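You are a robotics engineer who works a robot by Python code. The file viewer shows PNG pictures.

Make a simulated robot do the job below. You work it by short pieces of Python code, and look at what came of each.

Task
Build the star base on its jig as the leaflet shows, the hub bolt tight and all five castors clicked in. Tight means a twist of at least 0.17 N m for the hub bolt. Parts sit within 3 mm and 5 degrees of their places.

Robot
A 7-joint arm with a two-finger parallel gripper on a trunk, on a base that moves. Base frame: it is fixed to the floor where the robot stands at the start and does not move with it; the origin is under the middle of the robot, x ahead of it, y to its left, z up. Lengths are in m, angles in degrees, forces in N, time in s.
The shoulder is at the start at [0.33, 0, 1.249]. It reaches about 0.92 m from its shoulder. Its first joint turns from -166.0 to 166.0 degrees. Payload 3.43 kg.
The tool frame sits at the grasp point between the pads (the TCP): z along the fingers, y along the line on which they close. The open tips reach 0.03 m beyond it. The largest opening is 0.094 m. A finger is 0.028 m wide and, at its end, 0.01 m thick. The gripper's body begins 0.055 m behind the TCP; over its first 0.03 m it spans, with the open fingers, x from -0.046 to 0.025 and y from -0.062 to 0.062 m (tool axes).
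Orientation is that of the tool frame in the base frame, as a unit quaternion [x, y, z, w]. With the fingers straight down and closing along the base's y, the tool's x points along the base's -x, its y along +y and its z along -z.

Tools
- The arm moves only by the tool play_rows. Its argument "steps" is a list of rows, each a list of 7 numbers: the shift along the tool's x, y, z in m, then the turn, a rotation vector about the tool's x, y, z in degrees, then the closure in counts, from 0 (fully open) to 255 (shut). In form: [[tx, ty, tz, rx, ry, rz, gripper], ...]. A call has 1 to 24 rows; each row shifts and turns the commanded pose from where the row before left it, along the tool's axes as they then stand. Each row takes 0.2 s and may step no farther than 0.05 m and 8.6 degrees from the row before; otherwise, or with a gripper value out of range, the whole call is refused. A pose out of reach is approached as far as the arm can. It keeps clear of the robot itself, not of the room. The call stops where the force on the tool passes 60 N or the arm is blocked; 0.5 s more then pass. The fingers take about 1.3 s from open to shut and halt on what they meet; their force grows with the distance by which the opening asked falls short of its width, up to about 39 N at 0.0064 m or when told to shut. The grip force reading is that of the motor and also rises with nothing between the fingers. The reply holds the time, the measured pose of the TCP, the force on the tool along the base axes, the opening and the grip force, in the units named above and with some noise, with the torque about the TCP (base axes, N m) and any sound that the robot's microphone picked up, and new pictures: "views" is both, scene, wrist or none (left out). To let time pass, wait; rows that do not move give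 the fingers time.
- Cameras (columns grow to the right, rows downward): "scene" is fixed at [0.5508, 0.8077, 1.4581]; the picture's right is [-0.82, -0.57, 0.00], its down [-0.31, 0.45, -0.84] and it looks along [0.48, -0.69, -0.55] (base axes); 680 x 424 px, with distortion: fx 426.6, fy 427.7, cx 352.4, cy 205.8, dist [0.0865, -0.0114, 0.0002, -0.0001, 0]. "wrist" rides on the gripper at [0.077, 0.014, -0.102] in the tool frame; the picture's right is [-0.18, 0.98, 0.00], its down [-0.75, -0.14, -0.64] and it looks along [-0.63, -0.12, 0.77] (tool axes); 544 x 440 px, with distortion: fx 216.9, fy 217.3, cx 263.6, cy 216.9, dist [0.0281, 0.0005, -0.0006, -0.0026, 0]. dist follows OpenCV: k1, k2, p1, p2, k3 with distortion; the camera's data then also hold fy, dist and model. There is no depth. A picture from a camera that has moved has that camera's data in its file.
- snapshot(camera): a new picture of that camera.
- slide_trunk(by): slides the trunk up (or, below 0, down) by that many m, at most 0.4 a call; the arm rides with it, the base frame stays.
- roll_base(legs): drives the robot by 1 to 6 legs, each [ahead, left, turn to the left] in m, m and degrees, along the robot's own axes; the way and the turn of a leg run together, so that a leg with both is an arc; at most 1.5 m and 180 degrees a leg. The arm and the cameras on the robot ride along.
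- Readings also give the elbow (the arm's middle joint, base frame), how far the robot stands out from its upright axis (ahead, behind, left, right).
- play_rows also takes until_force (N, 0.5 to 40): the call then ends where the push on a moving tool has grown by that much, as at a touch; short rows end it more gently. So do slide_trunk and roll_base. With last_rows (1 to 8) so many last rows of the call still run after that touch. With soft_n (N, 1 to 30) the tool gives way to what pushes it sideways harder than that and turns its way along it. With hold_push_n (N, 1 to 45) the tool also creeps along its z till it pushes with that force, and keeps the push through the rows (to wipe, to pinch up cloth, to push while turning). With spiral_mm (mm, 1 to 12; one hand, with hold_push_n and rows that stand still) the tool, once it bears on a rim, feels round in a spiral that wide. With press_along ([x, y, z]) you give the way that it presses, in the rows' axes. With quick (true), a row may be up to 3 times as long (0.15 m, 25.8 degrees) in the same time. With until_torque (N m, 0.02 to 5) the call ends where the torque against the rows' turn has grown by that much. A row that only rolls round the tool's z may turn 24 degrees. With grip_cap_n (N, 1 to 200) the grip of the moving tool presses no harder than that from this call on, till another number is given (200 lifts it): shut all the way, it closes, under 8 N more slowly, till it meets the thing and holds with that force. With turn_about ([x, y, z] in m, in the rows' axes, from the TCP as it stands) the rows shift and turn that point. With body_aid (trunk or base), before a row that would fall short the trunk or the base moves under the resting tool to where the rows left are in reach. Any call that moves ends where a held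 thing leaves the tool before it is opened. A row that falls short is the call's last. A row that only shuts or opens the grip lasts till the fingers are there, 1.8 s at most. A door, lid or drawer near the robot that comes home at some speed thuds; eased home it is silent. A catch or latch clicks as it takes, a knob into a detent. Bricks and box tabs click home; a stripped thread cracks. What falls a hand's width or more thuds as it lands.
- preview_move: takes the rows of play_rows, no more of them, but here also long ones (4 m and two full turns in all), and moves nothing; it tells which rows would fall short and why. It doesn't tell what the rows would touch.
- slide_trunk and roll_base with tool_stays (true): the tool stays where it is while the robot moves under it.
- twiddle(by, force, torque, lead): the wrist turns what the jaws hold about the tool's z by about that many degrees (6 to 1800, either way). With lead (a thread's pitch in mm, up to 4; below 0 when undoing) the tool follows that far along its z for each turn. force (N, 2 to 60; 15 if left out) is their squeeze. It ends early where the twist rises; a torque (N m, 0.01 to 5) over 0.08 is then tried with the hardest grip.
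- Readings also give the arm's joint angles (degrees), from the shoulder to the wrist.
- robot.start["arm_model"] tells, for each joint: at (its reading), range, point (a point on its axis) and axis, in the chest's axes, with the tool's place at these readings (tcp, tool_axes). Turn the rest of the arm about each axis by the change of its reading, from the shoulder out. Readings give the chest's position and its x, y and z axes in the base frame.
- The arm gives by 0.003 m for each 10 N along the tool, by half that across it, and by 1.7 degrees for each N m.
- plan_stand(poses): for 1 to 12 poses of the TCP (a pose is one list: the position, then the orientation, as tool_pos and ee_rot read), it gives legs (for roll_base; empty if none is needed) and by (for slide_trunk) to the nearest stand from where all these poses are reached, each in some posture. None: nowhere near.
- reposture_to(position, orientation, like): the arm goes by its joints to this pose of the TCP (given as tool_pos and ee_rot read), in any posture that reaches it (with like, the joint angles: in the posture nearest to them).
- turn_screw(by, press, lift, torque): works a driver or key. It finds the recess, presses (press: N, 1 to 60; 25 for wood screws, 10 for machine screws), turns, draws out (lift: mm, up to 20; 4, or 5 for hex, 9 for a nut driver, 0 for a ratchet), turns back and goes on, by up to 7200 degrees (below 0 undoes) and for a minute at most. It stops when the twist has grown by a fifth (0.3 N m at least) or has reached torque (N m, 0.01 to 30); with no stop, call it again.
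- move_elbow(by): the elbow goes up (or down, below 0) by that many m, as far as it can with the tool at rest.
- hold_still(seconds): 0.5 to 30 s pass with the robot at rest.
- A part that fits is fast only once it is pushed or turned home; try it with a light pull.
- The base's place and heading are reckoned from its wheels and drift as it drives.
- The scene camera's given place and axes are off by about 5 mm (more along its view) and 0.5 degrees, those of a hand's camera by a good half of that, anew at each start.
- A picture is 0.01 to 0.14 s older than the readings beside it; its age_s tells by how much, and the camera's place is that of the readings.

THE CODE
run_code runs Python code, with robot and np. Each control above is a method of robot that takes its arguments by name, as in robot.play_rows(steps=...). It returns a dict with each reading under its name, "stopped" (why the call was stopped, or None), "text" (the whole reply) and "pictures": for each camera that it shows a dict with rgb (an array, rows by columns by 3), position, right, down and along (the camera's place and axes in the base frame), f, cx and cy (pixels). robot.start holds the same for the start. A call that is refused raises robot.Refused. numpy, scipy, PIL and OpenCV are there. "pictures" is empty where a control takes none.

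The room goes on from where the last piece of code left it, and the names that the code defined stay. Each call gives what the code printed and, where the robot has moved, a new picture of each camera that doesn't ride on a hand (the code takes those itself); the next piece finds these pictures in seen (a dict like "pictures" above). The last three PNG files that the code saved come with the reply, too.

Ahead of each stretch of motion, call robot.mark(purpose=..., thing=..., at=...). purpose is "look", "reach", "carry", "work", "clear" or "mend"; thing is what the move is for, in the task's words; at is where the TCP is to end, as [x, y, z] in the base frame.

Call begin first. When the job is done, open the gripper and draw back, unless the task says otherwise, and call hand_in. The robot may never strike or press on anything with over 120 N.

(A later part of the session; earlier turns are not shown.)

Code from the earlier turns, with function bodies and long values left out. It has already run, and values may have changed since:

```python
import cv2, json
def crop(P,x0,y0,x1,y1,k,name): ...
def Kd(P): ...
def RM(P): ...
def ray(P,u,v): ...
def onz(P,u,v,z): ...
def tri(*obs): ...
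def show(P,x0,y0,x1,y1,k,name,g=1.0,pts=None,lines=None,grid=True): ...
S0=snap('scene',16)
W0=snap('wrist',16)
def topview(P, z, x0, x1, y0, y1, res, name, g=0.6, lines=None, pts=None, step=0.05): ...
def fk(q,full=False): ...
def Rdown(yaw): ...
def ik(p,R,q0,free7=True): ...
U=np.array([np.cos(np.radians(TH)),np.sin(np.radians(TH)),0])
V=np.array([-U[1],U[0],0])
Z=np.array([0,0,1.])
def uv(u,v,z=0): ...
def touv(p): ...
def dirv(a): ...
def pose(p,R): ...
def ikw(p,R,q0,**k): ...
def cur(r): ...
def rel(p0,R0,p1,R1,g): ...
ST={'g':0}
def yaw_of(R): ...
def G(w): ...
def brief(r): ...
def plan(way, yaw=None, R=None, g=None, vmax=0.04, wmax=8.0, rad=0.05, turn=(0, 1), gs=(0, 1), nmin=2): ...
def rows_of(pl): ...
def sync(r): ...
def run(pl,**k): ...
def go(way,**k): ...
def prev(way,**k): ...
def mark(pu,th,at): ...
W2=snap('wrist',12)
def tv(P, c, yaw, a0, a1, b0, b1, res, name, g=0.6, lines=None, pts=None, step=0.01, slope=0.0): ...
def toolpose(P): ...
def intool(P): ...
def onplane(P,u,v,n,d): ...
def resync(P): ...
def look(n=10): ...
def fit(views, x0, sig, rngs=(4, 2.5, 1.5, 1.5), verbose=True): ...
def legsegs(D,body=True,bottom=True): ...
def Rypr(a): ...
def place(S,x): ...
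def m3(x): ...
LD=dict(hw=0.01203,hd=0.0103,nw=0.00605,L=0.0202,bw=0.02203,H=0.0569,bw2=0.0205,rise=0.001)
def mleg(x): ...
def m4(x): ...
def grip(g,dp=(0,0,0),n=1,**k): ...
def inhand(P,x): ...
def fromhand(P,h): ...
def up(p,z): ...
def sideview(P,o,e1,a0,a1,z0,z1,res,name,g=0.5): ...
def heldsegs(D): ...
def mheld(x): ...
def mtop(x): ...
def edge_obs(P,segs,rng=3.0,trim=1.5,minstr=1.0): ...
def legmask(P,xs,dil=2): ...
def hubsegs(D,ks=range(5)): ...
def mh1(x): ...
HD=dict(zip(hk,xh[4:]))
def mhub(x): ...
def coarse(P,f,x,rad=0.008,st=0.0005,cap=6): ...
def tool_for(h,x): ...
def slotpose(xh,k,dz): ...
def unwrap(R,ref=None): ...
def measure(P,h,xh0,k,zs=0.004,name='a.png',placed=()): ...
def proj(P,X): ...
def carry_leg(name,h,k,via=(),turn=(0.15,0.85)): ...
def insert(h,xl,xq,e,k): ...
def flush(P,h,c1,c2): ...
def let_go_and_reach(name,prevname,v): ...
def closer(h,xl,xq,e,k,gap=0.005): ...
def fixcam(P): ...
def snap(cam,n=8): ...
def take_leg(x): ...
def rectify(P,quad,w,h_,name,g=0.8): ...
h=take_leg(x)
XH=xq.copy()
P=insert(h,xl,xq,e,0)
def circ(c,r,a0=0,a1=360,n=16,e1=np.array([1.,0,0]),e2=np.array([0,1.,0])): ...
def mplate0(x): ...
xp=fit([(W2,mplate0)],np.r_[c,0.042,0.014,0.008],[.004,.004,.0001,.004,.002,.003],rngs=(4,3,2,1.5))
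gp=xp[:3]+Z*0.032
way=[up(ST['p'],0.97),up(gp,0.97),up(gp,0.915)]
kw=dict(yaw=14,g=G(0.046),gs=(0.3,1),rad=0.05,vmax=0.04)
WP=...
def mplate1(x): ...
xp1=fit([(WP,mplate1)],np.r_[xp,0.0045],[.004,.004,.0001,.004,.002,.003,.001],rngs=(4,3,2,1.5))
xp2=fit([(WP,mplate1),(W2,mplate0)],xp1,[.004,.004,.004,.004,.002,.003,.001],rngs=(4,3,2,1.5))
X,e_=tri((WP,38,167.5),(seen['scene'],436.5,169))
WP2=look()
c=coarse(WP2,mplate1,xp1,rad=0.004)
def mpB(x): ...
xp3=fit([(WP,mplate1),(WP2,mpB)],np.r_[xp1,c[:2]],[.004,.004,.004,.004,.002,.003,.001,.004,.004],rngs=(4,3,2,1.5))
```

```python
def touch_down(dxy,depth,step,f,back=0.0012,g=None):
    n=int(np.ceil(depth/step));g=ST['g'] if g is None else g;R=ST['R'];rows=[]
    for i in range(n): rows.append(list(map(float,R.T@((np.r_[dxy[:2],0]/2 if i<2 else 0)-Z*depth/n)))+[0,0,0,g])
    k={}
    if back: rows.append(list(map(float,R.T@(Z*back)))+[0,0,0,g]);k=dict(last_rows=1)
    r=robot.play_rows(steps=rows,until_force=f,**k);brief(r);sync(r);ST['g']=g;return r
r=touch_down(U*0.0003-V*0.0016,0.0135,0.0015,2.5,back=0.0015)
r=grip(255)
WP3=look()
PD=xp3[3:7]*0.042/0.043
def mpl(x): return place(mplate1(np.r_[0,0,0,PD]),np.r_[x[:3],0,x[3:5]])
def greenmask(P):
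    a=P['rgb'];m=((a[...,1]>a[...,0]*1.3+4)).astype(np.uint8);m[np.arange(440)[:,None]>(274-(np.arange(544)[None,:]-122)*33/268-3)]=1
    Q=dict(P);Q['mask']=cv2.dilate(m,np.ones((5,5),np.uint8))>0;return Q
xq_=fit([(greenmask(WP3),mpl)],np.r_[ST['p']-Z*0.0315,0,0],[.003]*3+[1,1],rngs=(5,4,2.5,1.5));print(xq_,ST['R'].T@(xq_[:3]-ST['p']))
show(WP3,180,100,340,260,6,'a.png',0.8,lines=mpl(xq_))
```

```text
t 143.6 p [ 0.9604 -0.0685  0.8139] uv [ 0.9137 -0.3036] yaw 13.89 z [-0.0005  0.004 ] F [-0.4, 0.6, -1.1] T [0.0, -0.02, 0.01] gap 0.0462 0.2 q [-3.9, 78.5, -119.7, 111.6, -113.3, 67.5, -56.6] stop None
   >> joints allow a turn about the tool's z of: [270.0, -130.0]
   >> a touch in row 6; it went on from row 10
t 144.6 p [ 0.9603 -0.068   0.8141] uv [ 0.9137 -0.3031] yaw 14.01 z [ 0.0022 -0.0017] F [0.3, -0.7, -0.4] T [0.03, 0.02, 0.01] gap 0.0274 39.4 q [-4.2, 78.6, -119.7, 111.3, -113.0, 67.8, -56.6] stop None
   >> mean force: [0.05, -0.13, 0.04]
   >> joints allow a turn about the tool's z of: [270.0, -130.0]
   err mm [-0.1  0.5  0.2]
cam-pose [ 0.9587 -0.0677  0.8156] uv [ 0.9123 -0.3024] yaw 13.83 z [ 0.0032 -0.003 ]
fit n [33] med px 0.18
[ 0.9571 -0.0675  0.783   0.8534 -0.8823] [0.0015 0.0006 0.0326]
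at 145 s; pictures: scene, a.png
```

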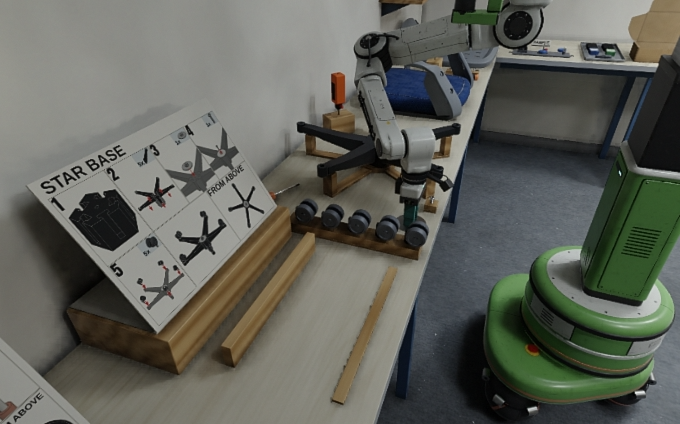

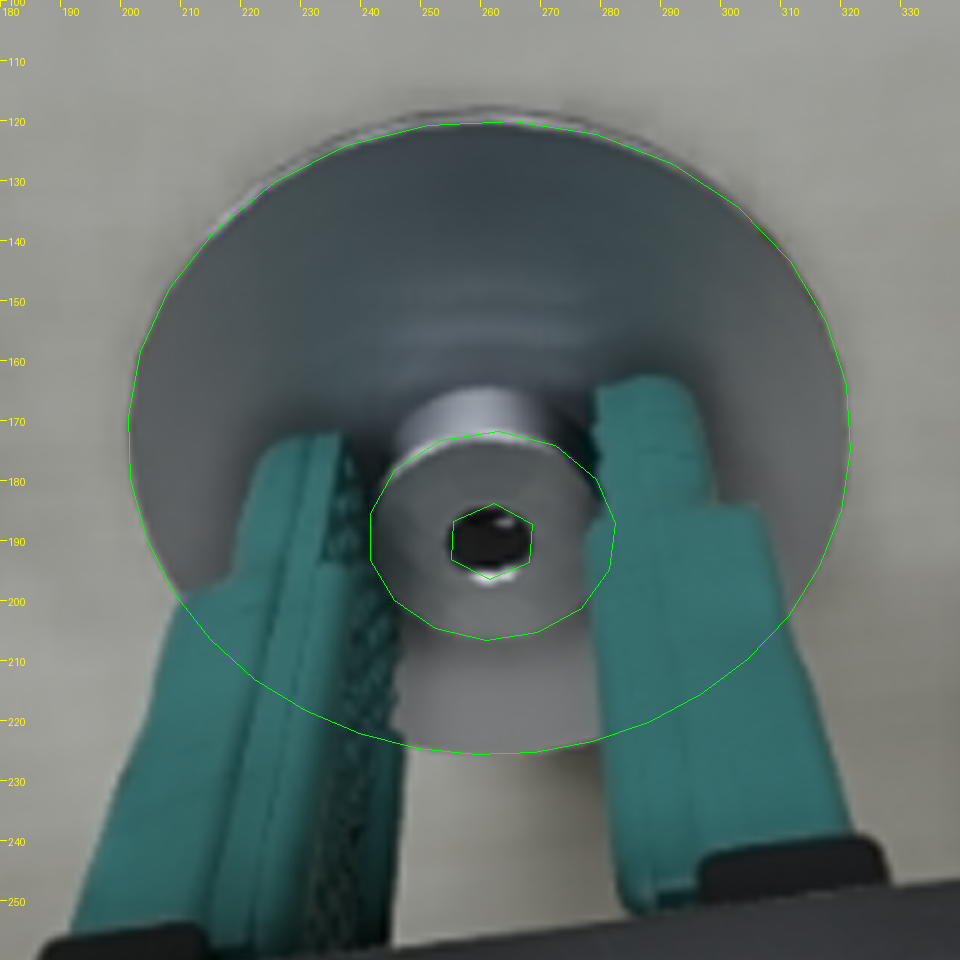

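```python
hp=ST['R'].T@(xq_[:3]-ST['p'])
def starsegs():
    ap=HD['ap'];S=[]
    for s in(1,-1): S+=[((ap,s*LD['bw'],0),(ap,s*ap*np.tan(np.pi/5),0)),((0.0264+LD['L'],s*LD['bw'],0),(0.0264+0.07,s*LD['bw2'],0))]
    S=np.array(S,float);return np.concatenate([S@Rypr([72*k,0,0]).T for k in range(5)])
def mstar(x): return place(starsegs(),np.r_[x[:4],0,0])
tg=XH[:3]+Z*(0.003+0.008)-Rdown(14)@hp
mark('carry','clamp plate',tg-Z*0.008)
r=go([up(ST['p'],0.965),up(tg,0.965),tg],yaw=14,vmax=0.028,rad=0.05)
WP4=look()
def platemeas(P,name='a.png'):
    Q=greenmask(P);xa=fit([(Q,mpl)],np.r_[ST['p']+ST['R']@hp,0,0],[.002]*3+[1,1],rngs=(4,2.5,1.5))
    m=Q['mask'].astype(np.uint8);cv2.fillConvexPoly(m,cv2.convexHull(np.round(proj(P,np.r_[circ(xa[:3],0.0435,n=40)[:,0],circ(xa[:3]-Z*0.003,0.0435,n=40)[:,0]])).astype(np.int32)),1);Q['mask']=m>0
    xs=fit([(Q,mstar)],coarse(Q,mstar,XH,rad=0.005),[.003,.003,.002,.4],rngs=(2.5,2,1.5))
    print('plate',xa,ST['R'].T@(xa[:3]-ST['p']),'star',xs,'off mm',(xa[:3]-xs[:3])*1000)
    show(P,130,20,400,270,4,name,0.55,lines=np.r_[mpl(xa),mstar(xs)]);return xa,xs
xa,xs=platemeas(WP4)
```

```text
t 149.2 p [ 1.22   -0.318   0.9066] uv [ 1.1037 -0.6095] yaw 13.89 z [-0.004  -0.0005] F [-0.2, -0.9, -1.3] T [0.0, 0.01, -0.02] gap 0.0273 39.1 q [53.6, 96.1, -118.6, 114.8, -96.5, 61.5, -118.6] stop None
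   >> joints allow a turn about the tool's z of: [310.0, -50.0]
   err mm [ 2.4807 -0.3352 -4.1532]
cam-pose [ 1.2194 -0.3178  0.9077] uv [ 1.1031 -0.6092] yaw 13.89 z [-0.0025 -0.0003]
fit n [33] med px 0.32
fit n [94] med px 0.15
plate [ 1.217  -0.3179  0.8755  0.2436  0.1899] [0.0022 0.0005 0.0322] star [ 1.2148 -0.3175  0.8675 13.9386] off mm [ 2.2754 -0.3285  7.9879]
at 149 s; pictures: scene, a.png
```

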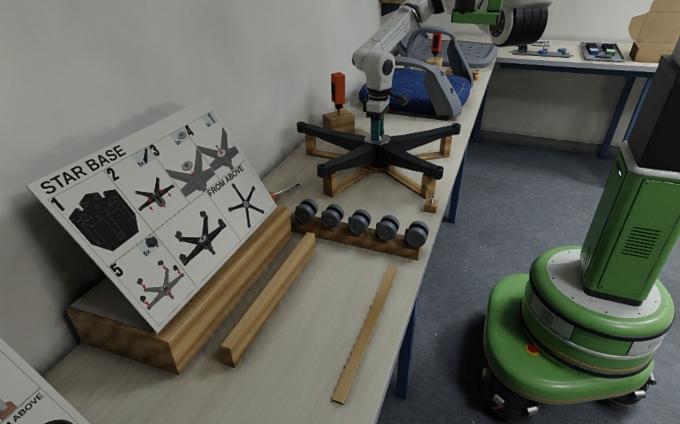

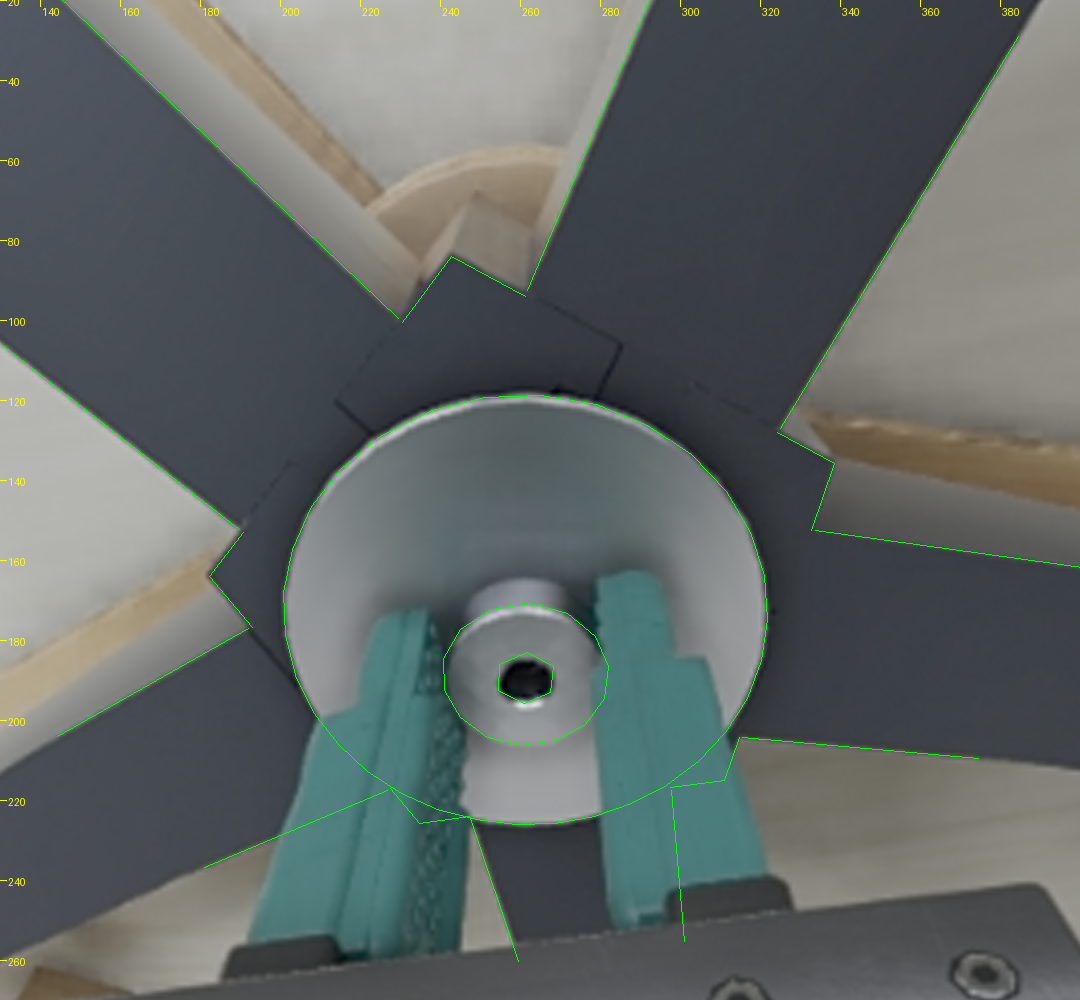

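```python
off=ST['p']+ST['R']@hp-xs[:3];print(off)
r=touch_down(-off,0.009,0.0013,2.0,back=0.0004)
WP5=look()
def mplS(x,az=194):
    # x: centre of the underside, radius, thickness
    return np.r_[circ(x[:3],x[3],az-60,az+60,14),circ(x[:3]+Z*x[4],x[3],az+75,az+285,22)]
def platemeas2(P,c0,az=194,name='a.png',box=(150,60,370,250,5)):
    Q=greenmask(P);m=Q['mask'].astype(np.uint8);cv2.fillConvexPoly(m,cv2.convexHull(np.round(proj(P,circ(c0+Z*0.001,0.045,n=40)[:,0])).astype(np.int32)),1);Q2=dict(Q);Q2['mask']=m>0
    xs=fit([(Q2,mstar)],coarse(Q2,mstar,XH,rad=0.005),[.003,.003,.002,.4],rngs=(2.5,2,1.5))
    f=lambda x:mplS(x,az);x0=np.r_[c0[:2],xs[2],0.042,0.003]
    xa=fit([(Q,f)],coarse(Q,f,x0,rad=0.004),[.003,.003,1e-6,.001,.0002],rngs=(3,2,1.5))
    print('plate',xa,'star',xs,'off mm',(xa[:3]-xs[:3])*1000)
    show(P,*box,name,0.55,lines=np.r_[f(xa),mstar(xs)],pts=[xs[:3]+Z*0.013]);return xa,xs
xa,xs=platemeas2(WP5,ST['p']+ST['R']@hp-Z*0.003)
print(ST['p']+ST['R']@hp-xs[:3])
```

```text
[ 0.0029 -0.      0.0076]
t 151.0 p [ 1.2156 -0.3187  0.9039] uv [ 1.0992 -0.6091] yaw 13.89 z [-0.0022  0.0017] F [-0.2, -0.4, -2.0] T [0.01, -0.02, -0.01] gap 0.0273 38.9 q [53.7, 96.0, -118.9, 115.4, -97.0, 61.3, -117.9] stop None
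   >> joints allow a turn about the tool's z of: [310.0, -50.0]
   >> a touch in row 4; it went on from row 8
cam-pose [ 1.2164 -0.3185  0.9048] uv [ 1.1    -0.6091] yaw 13.96 z [-0.0028  0.0008]
fit n [92] med px 0.14
fit n [23] med px 0.12
plate [ 1.2164 -0.3185  0.8661  0.043   0.0027] star [ 1.2153 -0.3177  0.8661 13.995 ] off mm [ 1.1277 -0.7877  0.    ]
[-0.0007 -0.0006  0.0061]
at 151 s; pictures: scene, a.png
```

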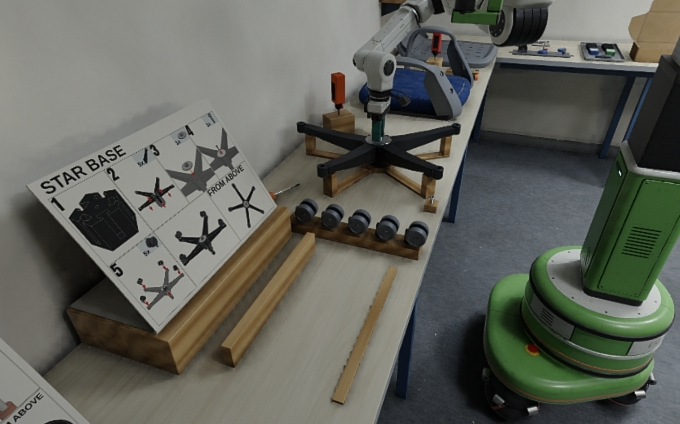

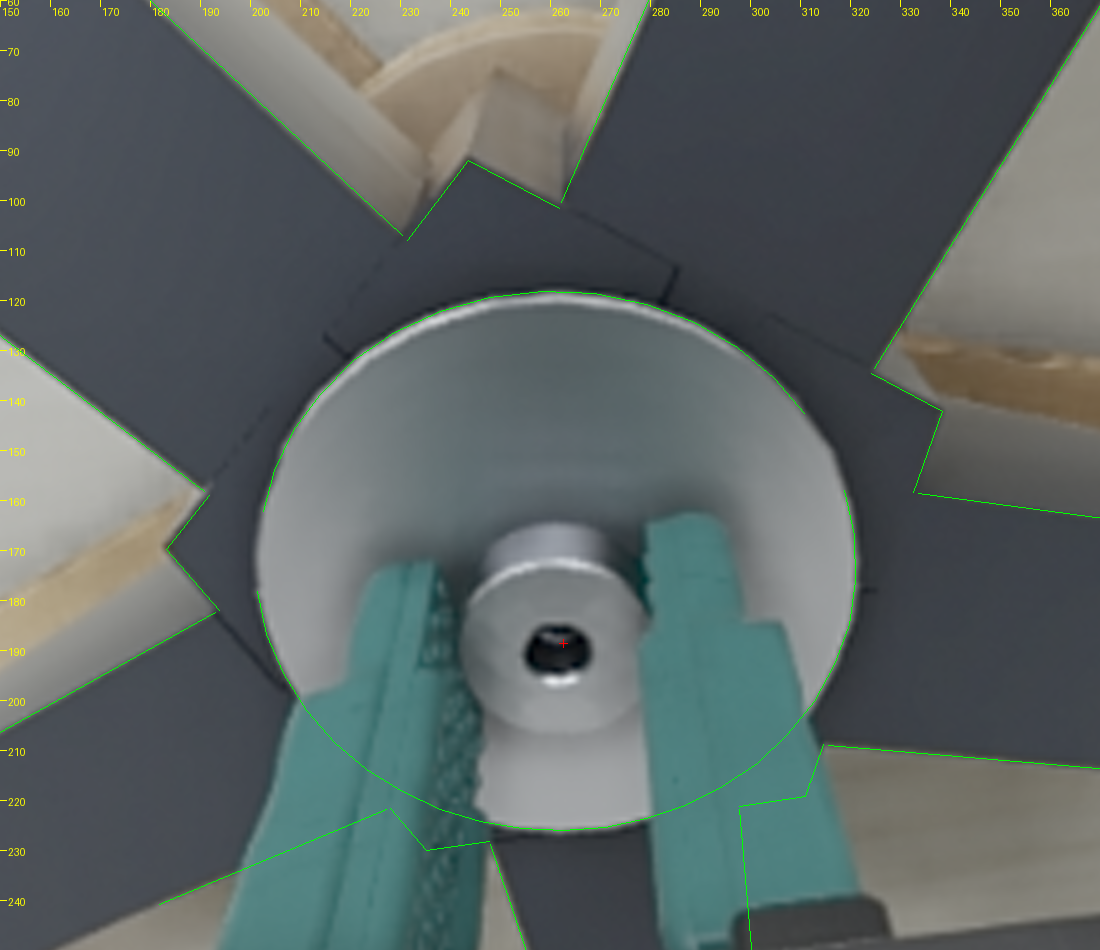

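```python
r=go([ST['p']-np.r_[(xa-np.r_[xs,0])[:2],0]],nmin=2)
WP6=look();xa,xs=platemeas2(WP6,xs[:3])
```

```text
t 151.6 p [ 1.2149 -0.3174  0.9073] uv [ 1.0989 -0.6076] yaw 13.89 z [-0.004  -0.0005] F [0.4, 0.4, -1.6] T [0.02, 0.01, -0.02] gap 0.0273 38.8 q [53.6, 96.1, -118.7, 115.5, -97.0, 61.4, -117.8] stop None
   >> joints allow a turn about the tool's z of: [310.0, -50.0]
   err mm [-0.3433  0.3376  2.5112]
cam-pose [ 1.2144 -0.317   0.9061] uv [ 1.0985 -0.6071] yaw 13.91 z [-0.0033  0.0001]
fit n [91] med px 0.16
fit n [23] med px 0.14
plate [ 1.2152 -0.3169  0.8663  0.0434  0.0025] star [ 1.2138 -0.3168  0.8663 13.9412] off mm [ 1.3517 -0.0925  0.    ]
at 152 s; pictures: scene, a.png
```

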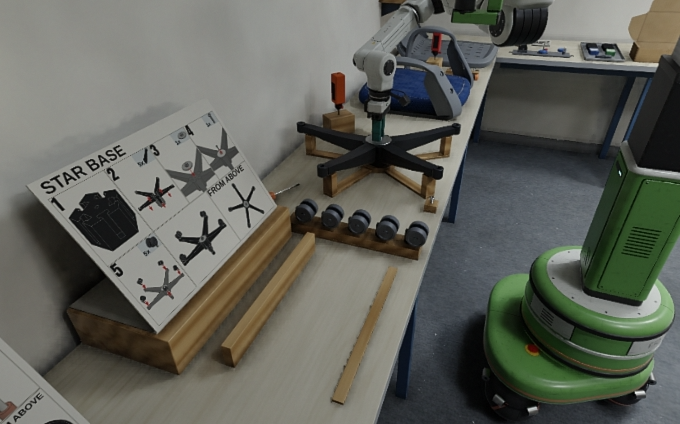

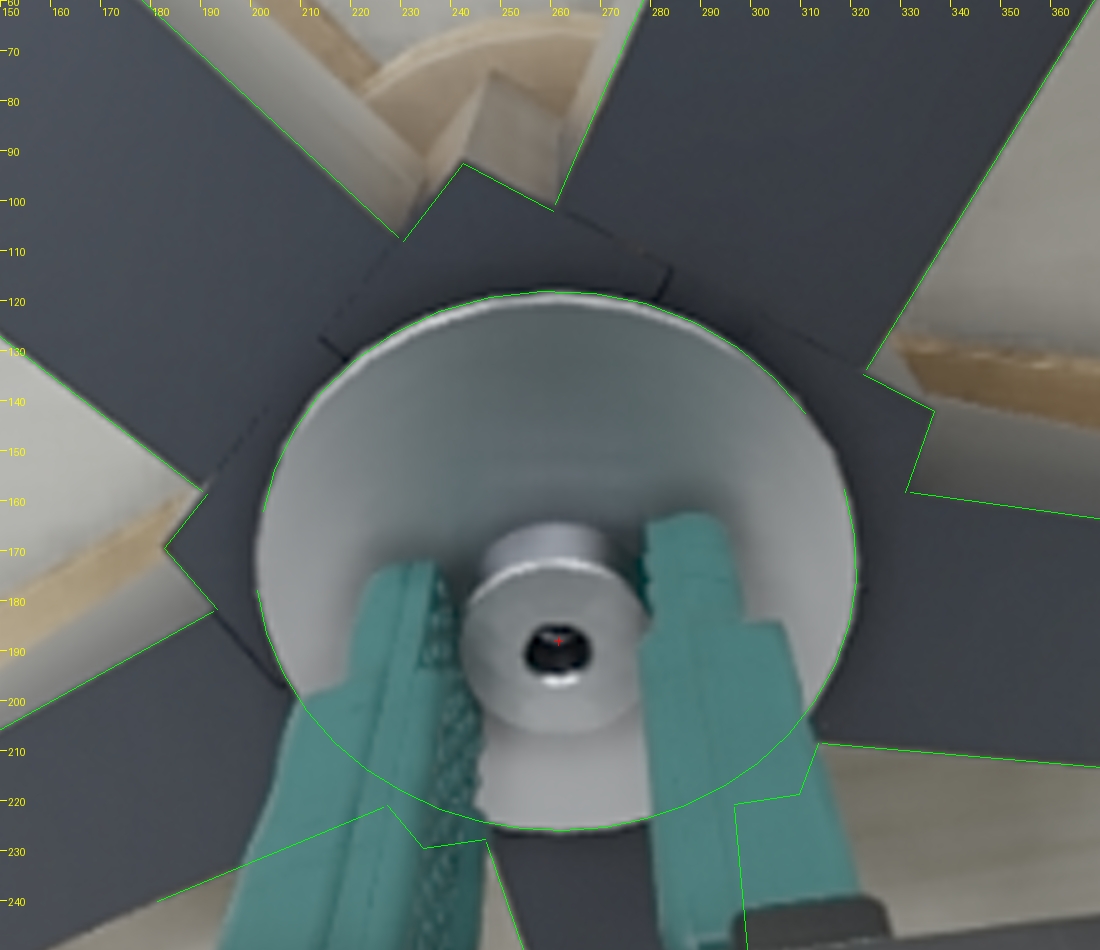

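```python
p_=ST['p']-Z*0.0026
r=run([(ST['p']-Z*0.0013,ST['R'],255,ST['yaw']),(p_,ST['R'],255,ST['yaw'])])
WP7=look();xa,xs=platemeas2(WP7,xs[:3])
```

```text
t 152.2 p [ 1.2162 -0.319   0.9049] uv [ 1.0997 -0.6095] yaw 13.89 z [-0.0022  0.0017] F [-1.6, 0.6, 2.8] T [-0.19, -0.02, 0.0] gap 0.0274 38.8 q [53.5, 96.0, -118.9, 115.5, -97.2, 61.4, -117.7] stop None
   >> joints allow a turn about the tool's z of: [310.0, -50.0]
   err mm [ 1.784  -2.0377  1.3596]
cam-pose [ 1.2138 -0.318   0.9052] uv [ 1.0976 -0.6079] yaw 13.84 z [-0.0017 -0.0012]
fit n [93] med px 0.15
fit n [23] med px 0.13
plate [ 1.2137 -0.3181  0.8666  0.0429  0.0028] star [ 1.2135 -0.3176  0.8666 13.8801] off mm [ 0.2101 -0.4188  0.    ]
at 152 s; pictures: scene, a.png
```

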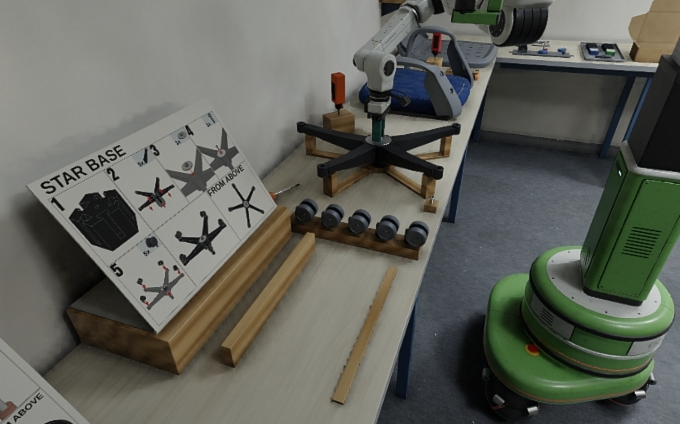

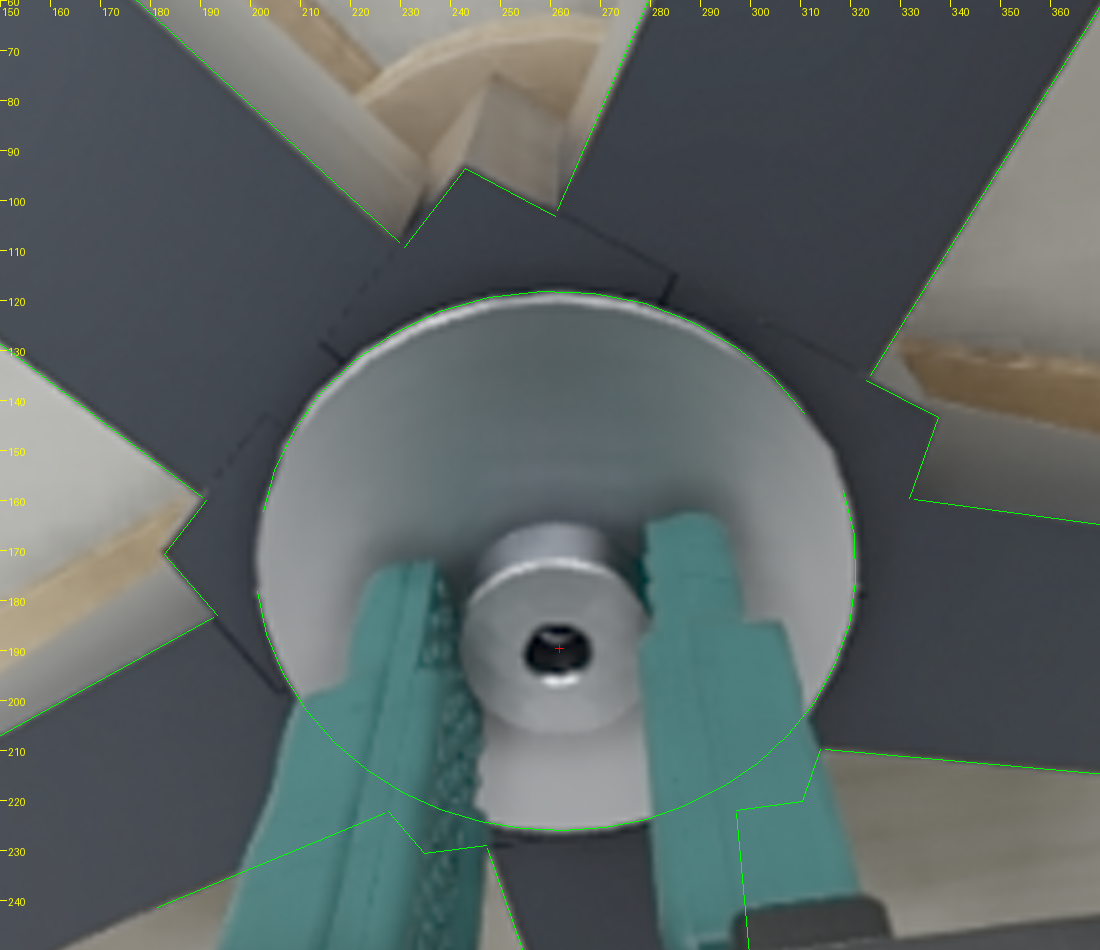

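```python
mark('clear','clamp plate',up(ST['p'],0.96))
r=grip(G(0.040))
WP8=look();xa,xs=platemeas2(WP8,xs[:3])
XH=xs.copy()
X,e_=tri((WP,152.3,123),(WP2,83,181.3));print('bolt top',touv(X),e_)
for a,b in[((168.6,94.3),(110.5,132.2)),((185.3,132.3),(144.5,186)),((175.8,87.7),(129.7,119)),((190.6,125),(158,169.5)),((132,100.5),(51.5,142.3))]:
    X_,e_=tri((WP,*a),(WP2,*b));print(touv(X_),e_)
show(WP2,55,145,125,205,15,'b.png',0.8)
```

```text
t 153.4 p [ 1.2167 -0.319   0.9046] uv [ 1.1002 -0.6096] yaw 13.89 z [-0.004  -0.0005] F [0.8, 0.7, -0.7] T [-0.01, -0.01, 0.01] gap 0.04 0.1 q [53.5, 96.0, -118.9, 115.4, -97.1, 61.3, -117.8] stop None
   >> mean force: [-0.08, 0.08, -0.31]
   >> joints allow a turn about the tool's z of: [310.0, -50.0]
   err mm [ 2.9118 -1.0126 -0.5618]
cam-pose [ 1.2142 -0.3181  0.9048] uv [ 1.0981 -0.6082] yaw 13.84 z [-0.0021 -0.0002]
fit n [90] med px 0.14
fit n [23] med px 0.08
plate [ 1.214  -0.3181  0.8666  0.0429  0.0028] star [ 1.2135 -0.3177  0.8666 13.8804] off mm [ 0.4894 -0.4528  0.    ]
bolt top [ 0.874  -0.3903  0.8172] [0.1, 0.1]
[ 0.8579 -0.3736  0.7984] [0.5, 0.5]
[ 0.8908 -0.3723  0.8009] [0.3, 0.3]
[ 0.8568 -0.3728  0.777 ] [0.1, 0.1]
[ 0.8913 -0.3729  0.7773] [0.1, 0.1]
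[ 0.8568 -0.4072  0.7995] [0.2, 0.2]
at 153 s; pictures: scene, a.png, b.png
```

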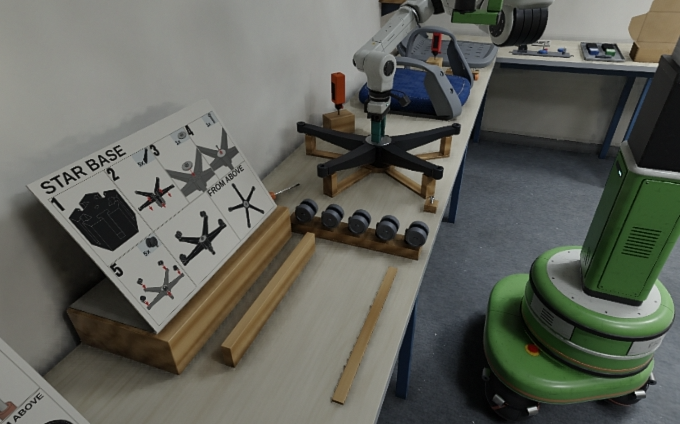

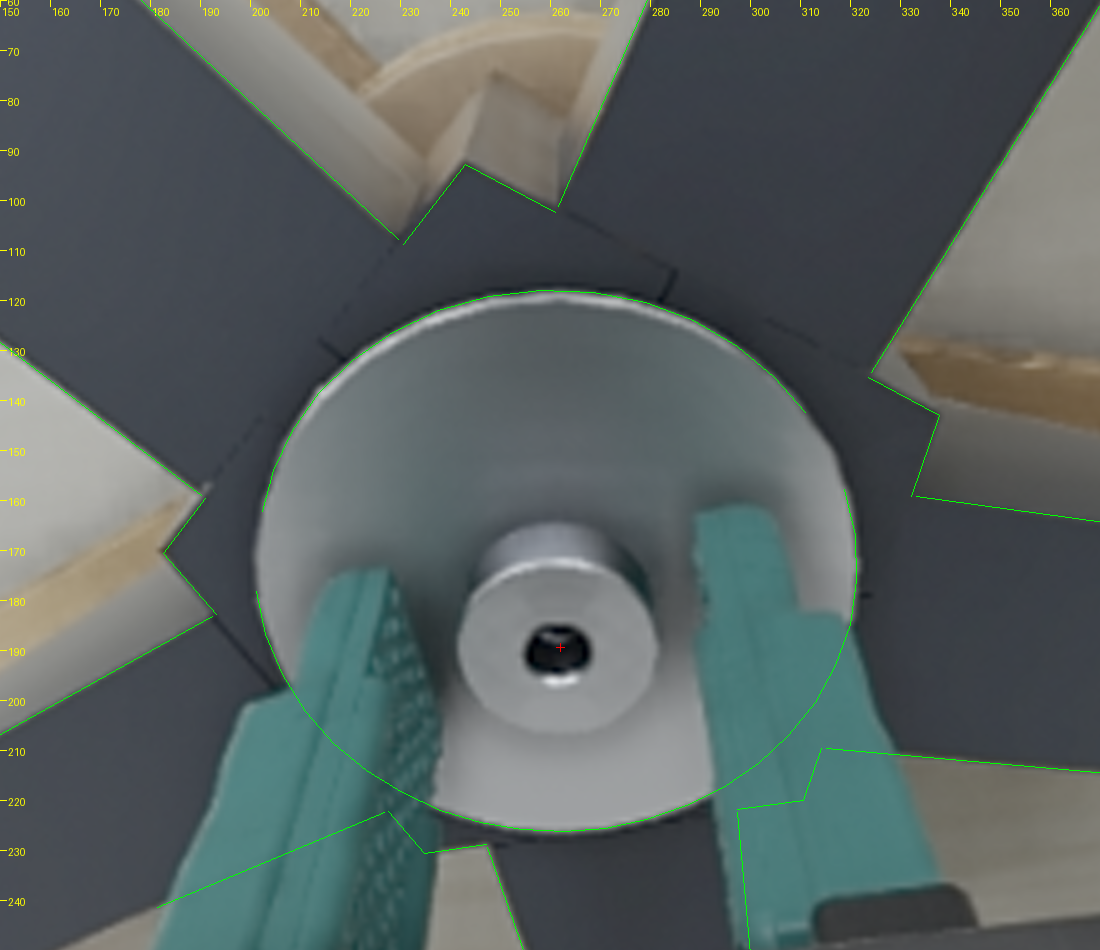

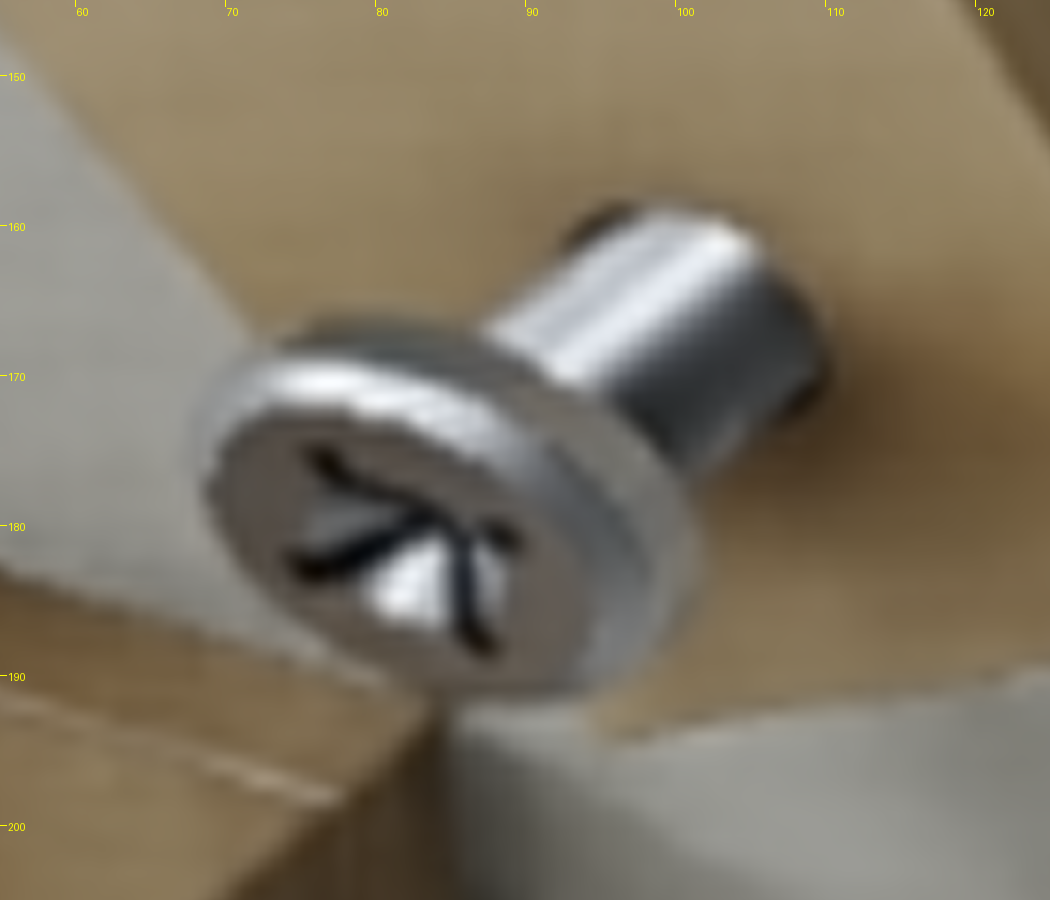

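```python
bp=uv(0.874,-0.390,0.820)
mark('reach','hub bolt',up(bp,0.845))
way=[up(ST['p'],0.975),up(bp,0.975),up(bp,0.875)];kw=dict(yaw=-76,g=G(0.030),gs=(0.3,1),rad=0.05,vmax=0.036,turn=(0.08,0.8))
if prev(way+[up(bp,0.84)],**kw):
    r=go(way,**kw);WB=look();show(WB,0,0,544,440,2,'a.png',0.7,pts=[bp]);show(WB,210,110,310,200,10,'b.png',0.8,pts=[bp,up(bp,0.7995)])
```

```text
17 every row is in reach
t 157.3 p [ 0.9447 -0.1631  0.8766] uv [ 0.8751 -0.3914] yaw -75.71 z [0.0012 0.0016] F [-0.5, -1.0, 0.0] T [0.0, 0.01, 0.02] gap 0.0304 0.0 q [7.9, 79.4, -117.6, 133.5, -117.3, 78.1, 40.7] stop None
   >> joints allow a turn about the tool's z of: [160.0, -240.0]
   err mm [ 1.4506 -1.061   1.6   ]
cam-pose [ 0.9436 -0.1639  0.8762] uv [ 0.8739 -0.3919] yaw -75.62 z [-0.002   0.0011]
at 157 s; pictures: scene, a.png, b.png
```

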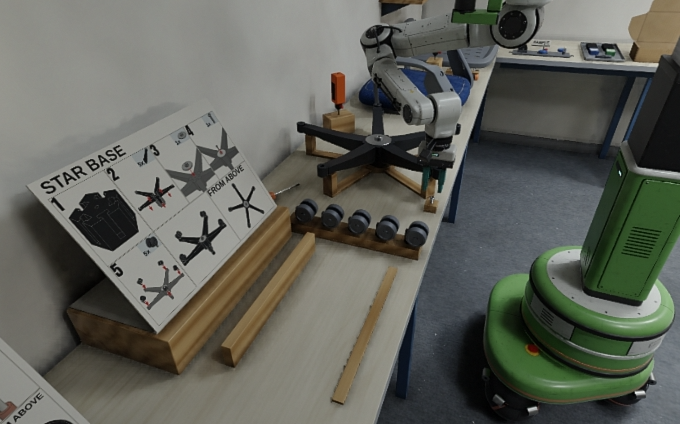

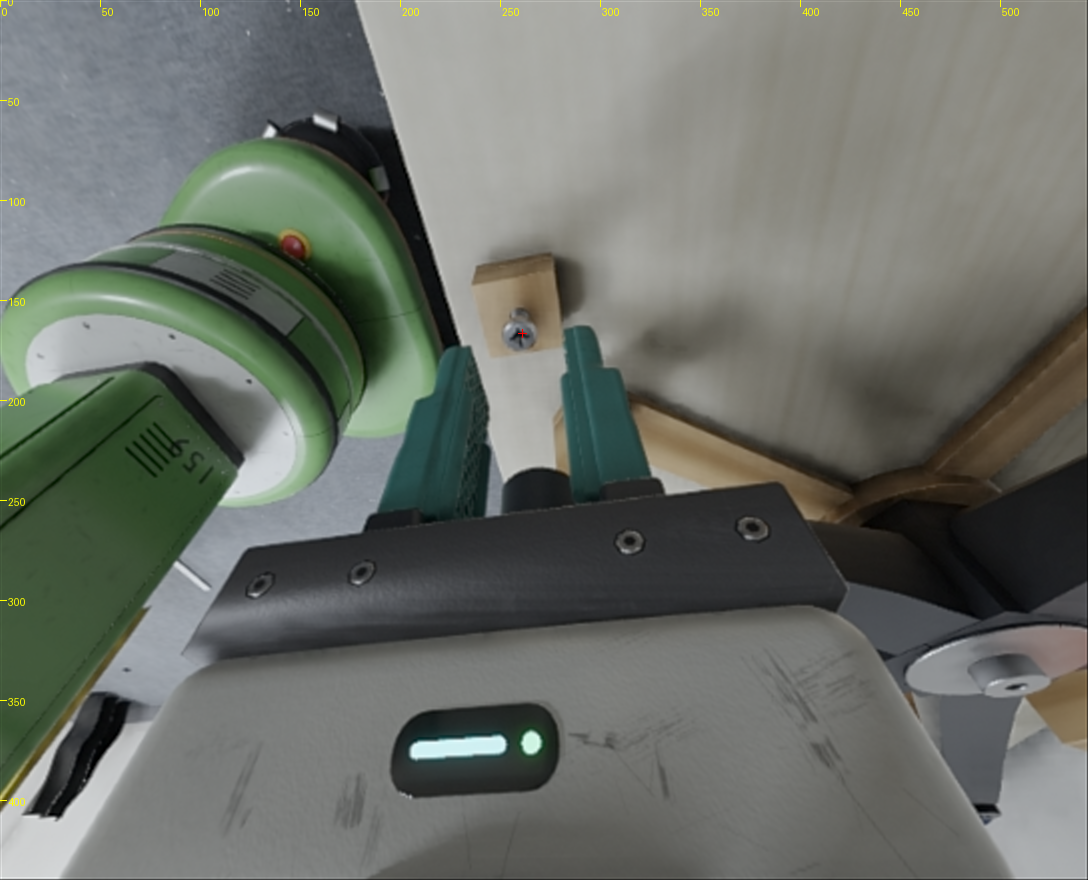

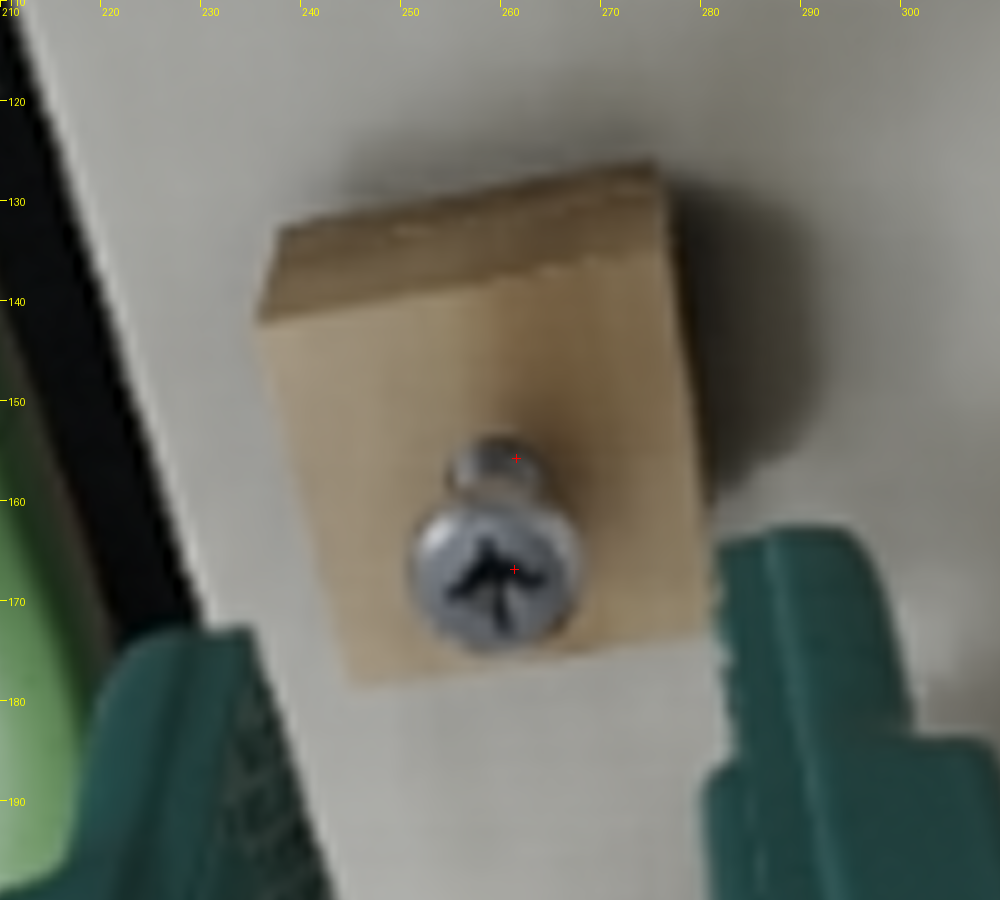

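```python
X,e_=tri((WB,259.7,168.4),(WP2,81.8,182),(WP,151.5,123.3));print(touv(X),e_)
cs=np.array([onz(WB,*c,0.7995) for c in[(235.7,142.2),(277.5,134.7),(281,173.3),(244.8,178.8)]]);print([touv(c) for c in cs],touv(cs.mean(0)))
bt=onz(WB,259.7,168.4,X[2]);print(touv(bt))
gp=bt+Z*0.0275
r=go([gp],yaw=-76,vmax=0.01)
WB2=look();show(WB2,210,130,310,220,10,'a.png',0.8,pts=[bt,ST['p']+ST['R']@[0,0,0.0275]])
```

```text
[ 0.8732 -0.3902  0.8194] [1.3, 0.9, 0.6]
[array([ 0.8551, -0.3745,  0.7995]), array([ 0.8901, -0.3746,  0.7995]), array([ 0.8883, -0.4097,  0.7995]), array([ 0.8543, -0.4092,  0.7995])] [ 0.8719 -0.392   0.7995]
[ 0.8723 -0.3913  0.8194]
t 158.5 p [ 0.9416 -0.1619  0.8462] uv [ 0.8724 -0.3895] yaw -76.10 z [0.0012 0.0016] F [0.6, 0.0, 0.3] T [-0.01, 0.01, 0.01] gap 0.0304 0.1 q [7.3, 76.6, -120.9, 130.3, -121.0, 76.6, 40.6] stop None
   >> joints allow a turn about the tool's z of: [170.0, -240.0]
   err mm [-0.3264  1.8207 -0.7147]
cam-pose [ 0.9418 -0.1609  0.8468] uv [ 0.8728 -0.3886] yaw -76.11 z [-0.0012  0.0022]
at 158 s; pictures: scene, a.png
```

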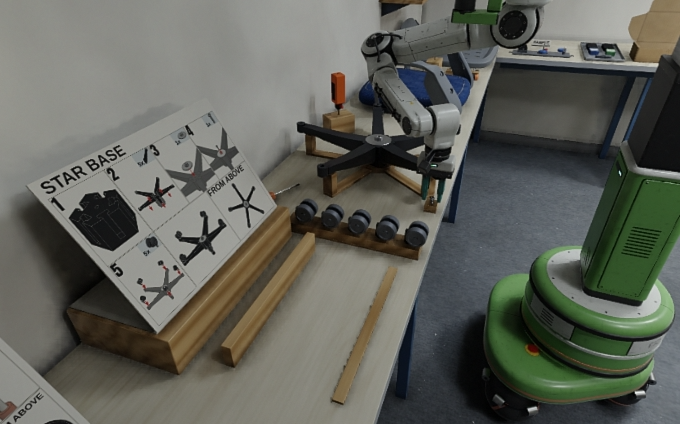

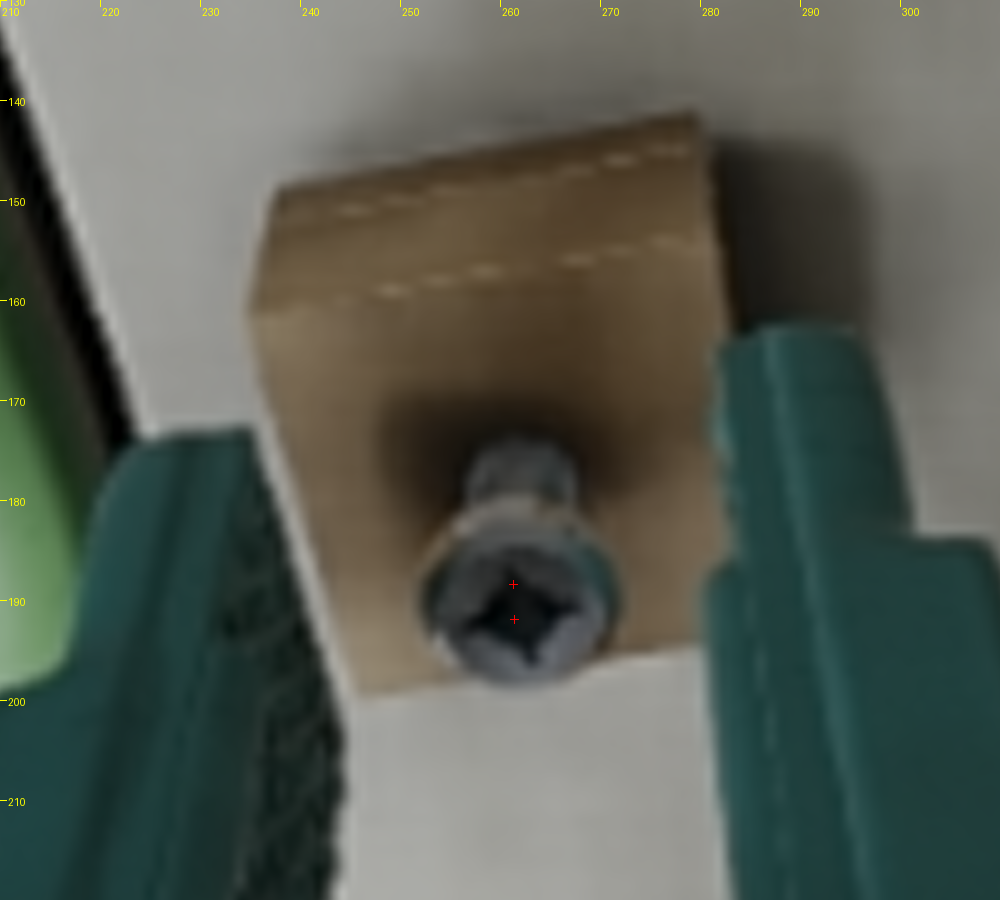

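```python
r=grip(255,ST['R']@np.array([-0.0024,0,0.003]),grip_cap_n=25)
WB3=look();show(WB3,210,130,310,220,10,'a.png',0.8,pts=[ST['p']+ST['R']@[0,0.0005,0.0245]])
tg=up(XH[:3],0.96)
mark('carry','hub bolt',up(tg,0.925))
r=go([ST['p']+Z*0.05],vmax=0.01)
WB4=look();show(WB4,210,130,310,220,10,'b.png',0.8,pts=[ST['p']+ST['R']@[0,0.0005,z] for z in(0.0245,0.055,0.06,0.065)])
S=snap('scene',12);show(S,405,155,460,215,16,'c.png',0.7);SB=S
```

```text
t 159.9 p [ 0.9427 -0.165   0.8435] uv [ 0.8727 -0.3927] yaw -76.10 z [-0.0016  0.0012] F [0.4, 0.0, 1.9] T [0.03, -0.04, 0.01] gap 0.0134 23.7 q [7.8, 76.5, -121.6, 130.3, -121.5, 76.1, 40.4] stop None
   >> joints allow a turn about the tool's z of: [170.0, -240.0]
   err mm [ 0.3549 -1.7425 -0.3174]
cam-pose [ 0.9419 -0.1632  0.8428] uv [ 0.8724 -0.3908] yaw -76.14 z [-0.0039 -0.0001]
t 161.5 p [ 0.9427 -0.1662  0.8941] uv [ 0.8724 -0.3939] yaw -76.10 z [0.0012 0.0016] F [-0.1, -0.3, 0.2] T [0.04, -0.01, 0.01] gap 0.0134 24.3 q [8.0, 80.6, -115.6, 135.2, -115.2, 79.3, 41.9] stop None
   >> joints allow a turn about the tool's z of: [150.0, -210.0]
   err mm [ 0.844  -3.031   1.3105]
cam-pose [ 0.9426 -0.1651  0.892 ] uv [ 0.8727 -0.3928] yaw -76.14 z [-0.0021  0.0018]
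at 162 s; pictures: scene, a.png, b.png, c.png
```

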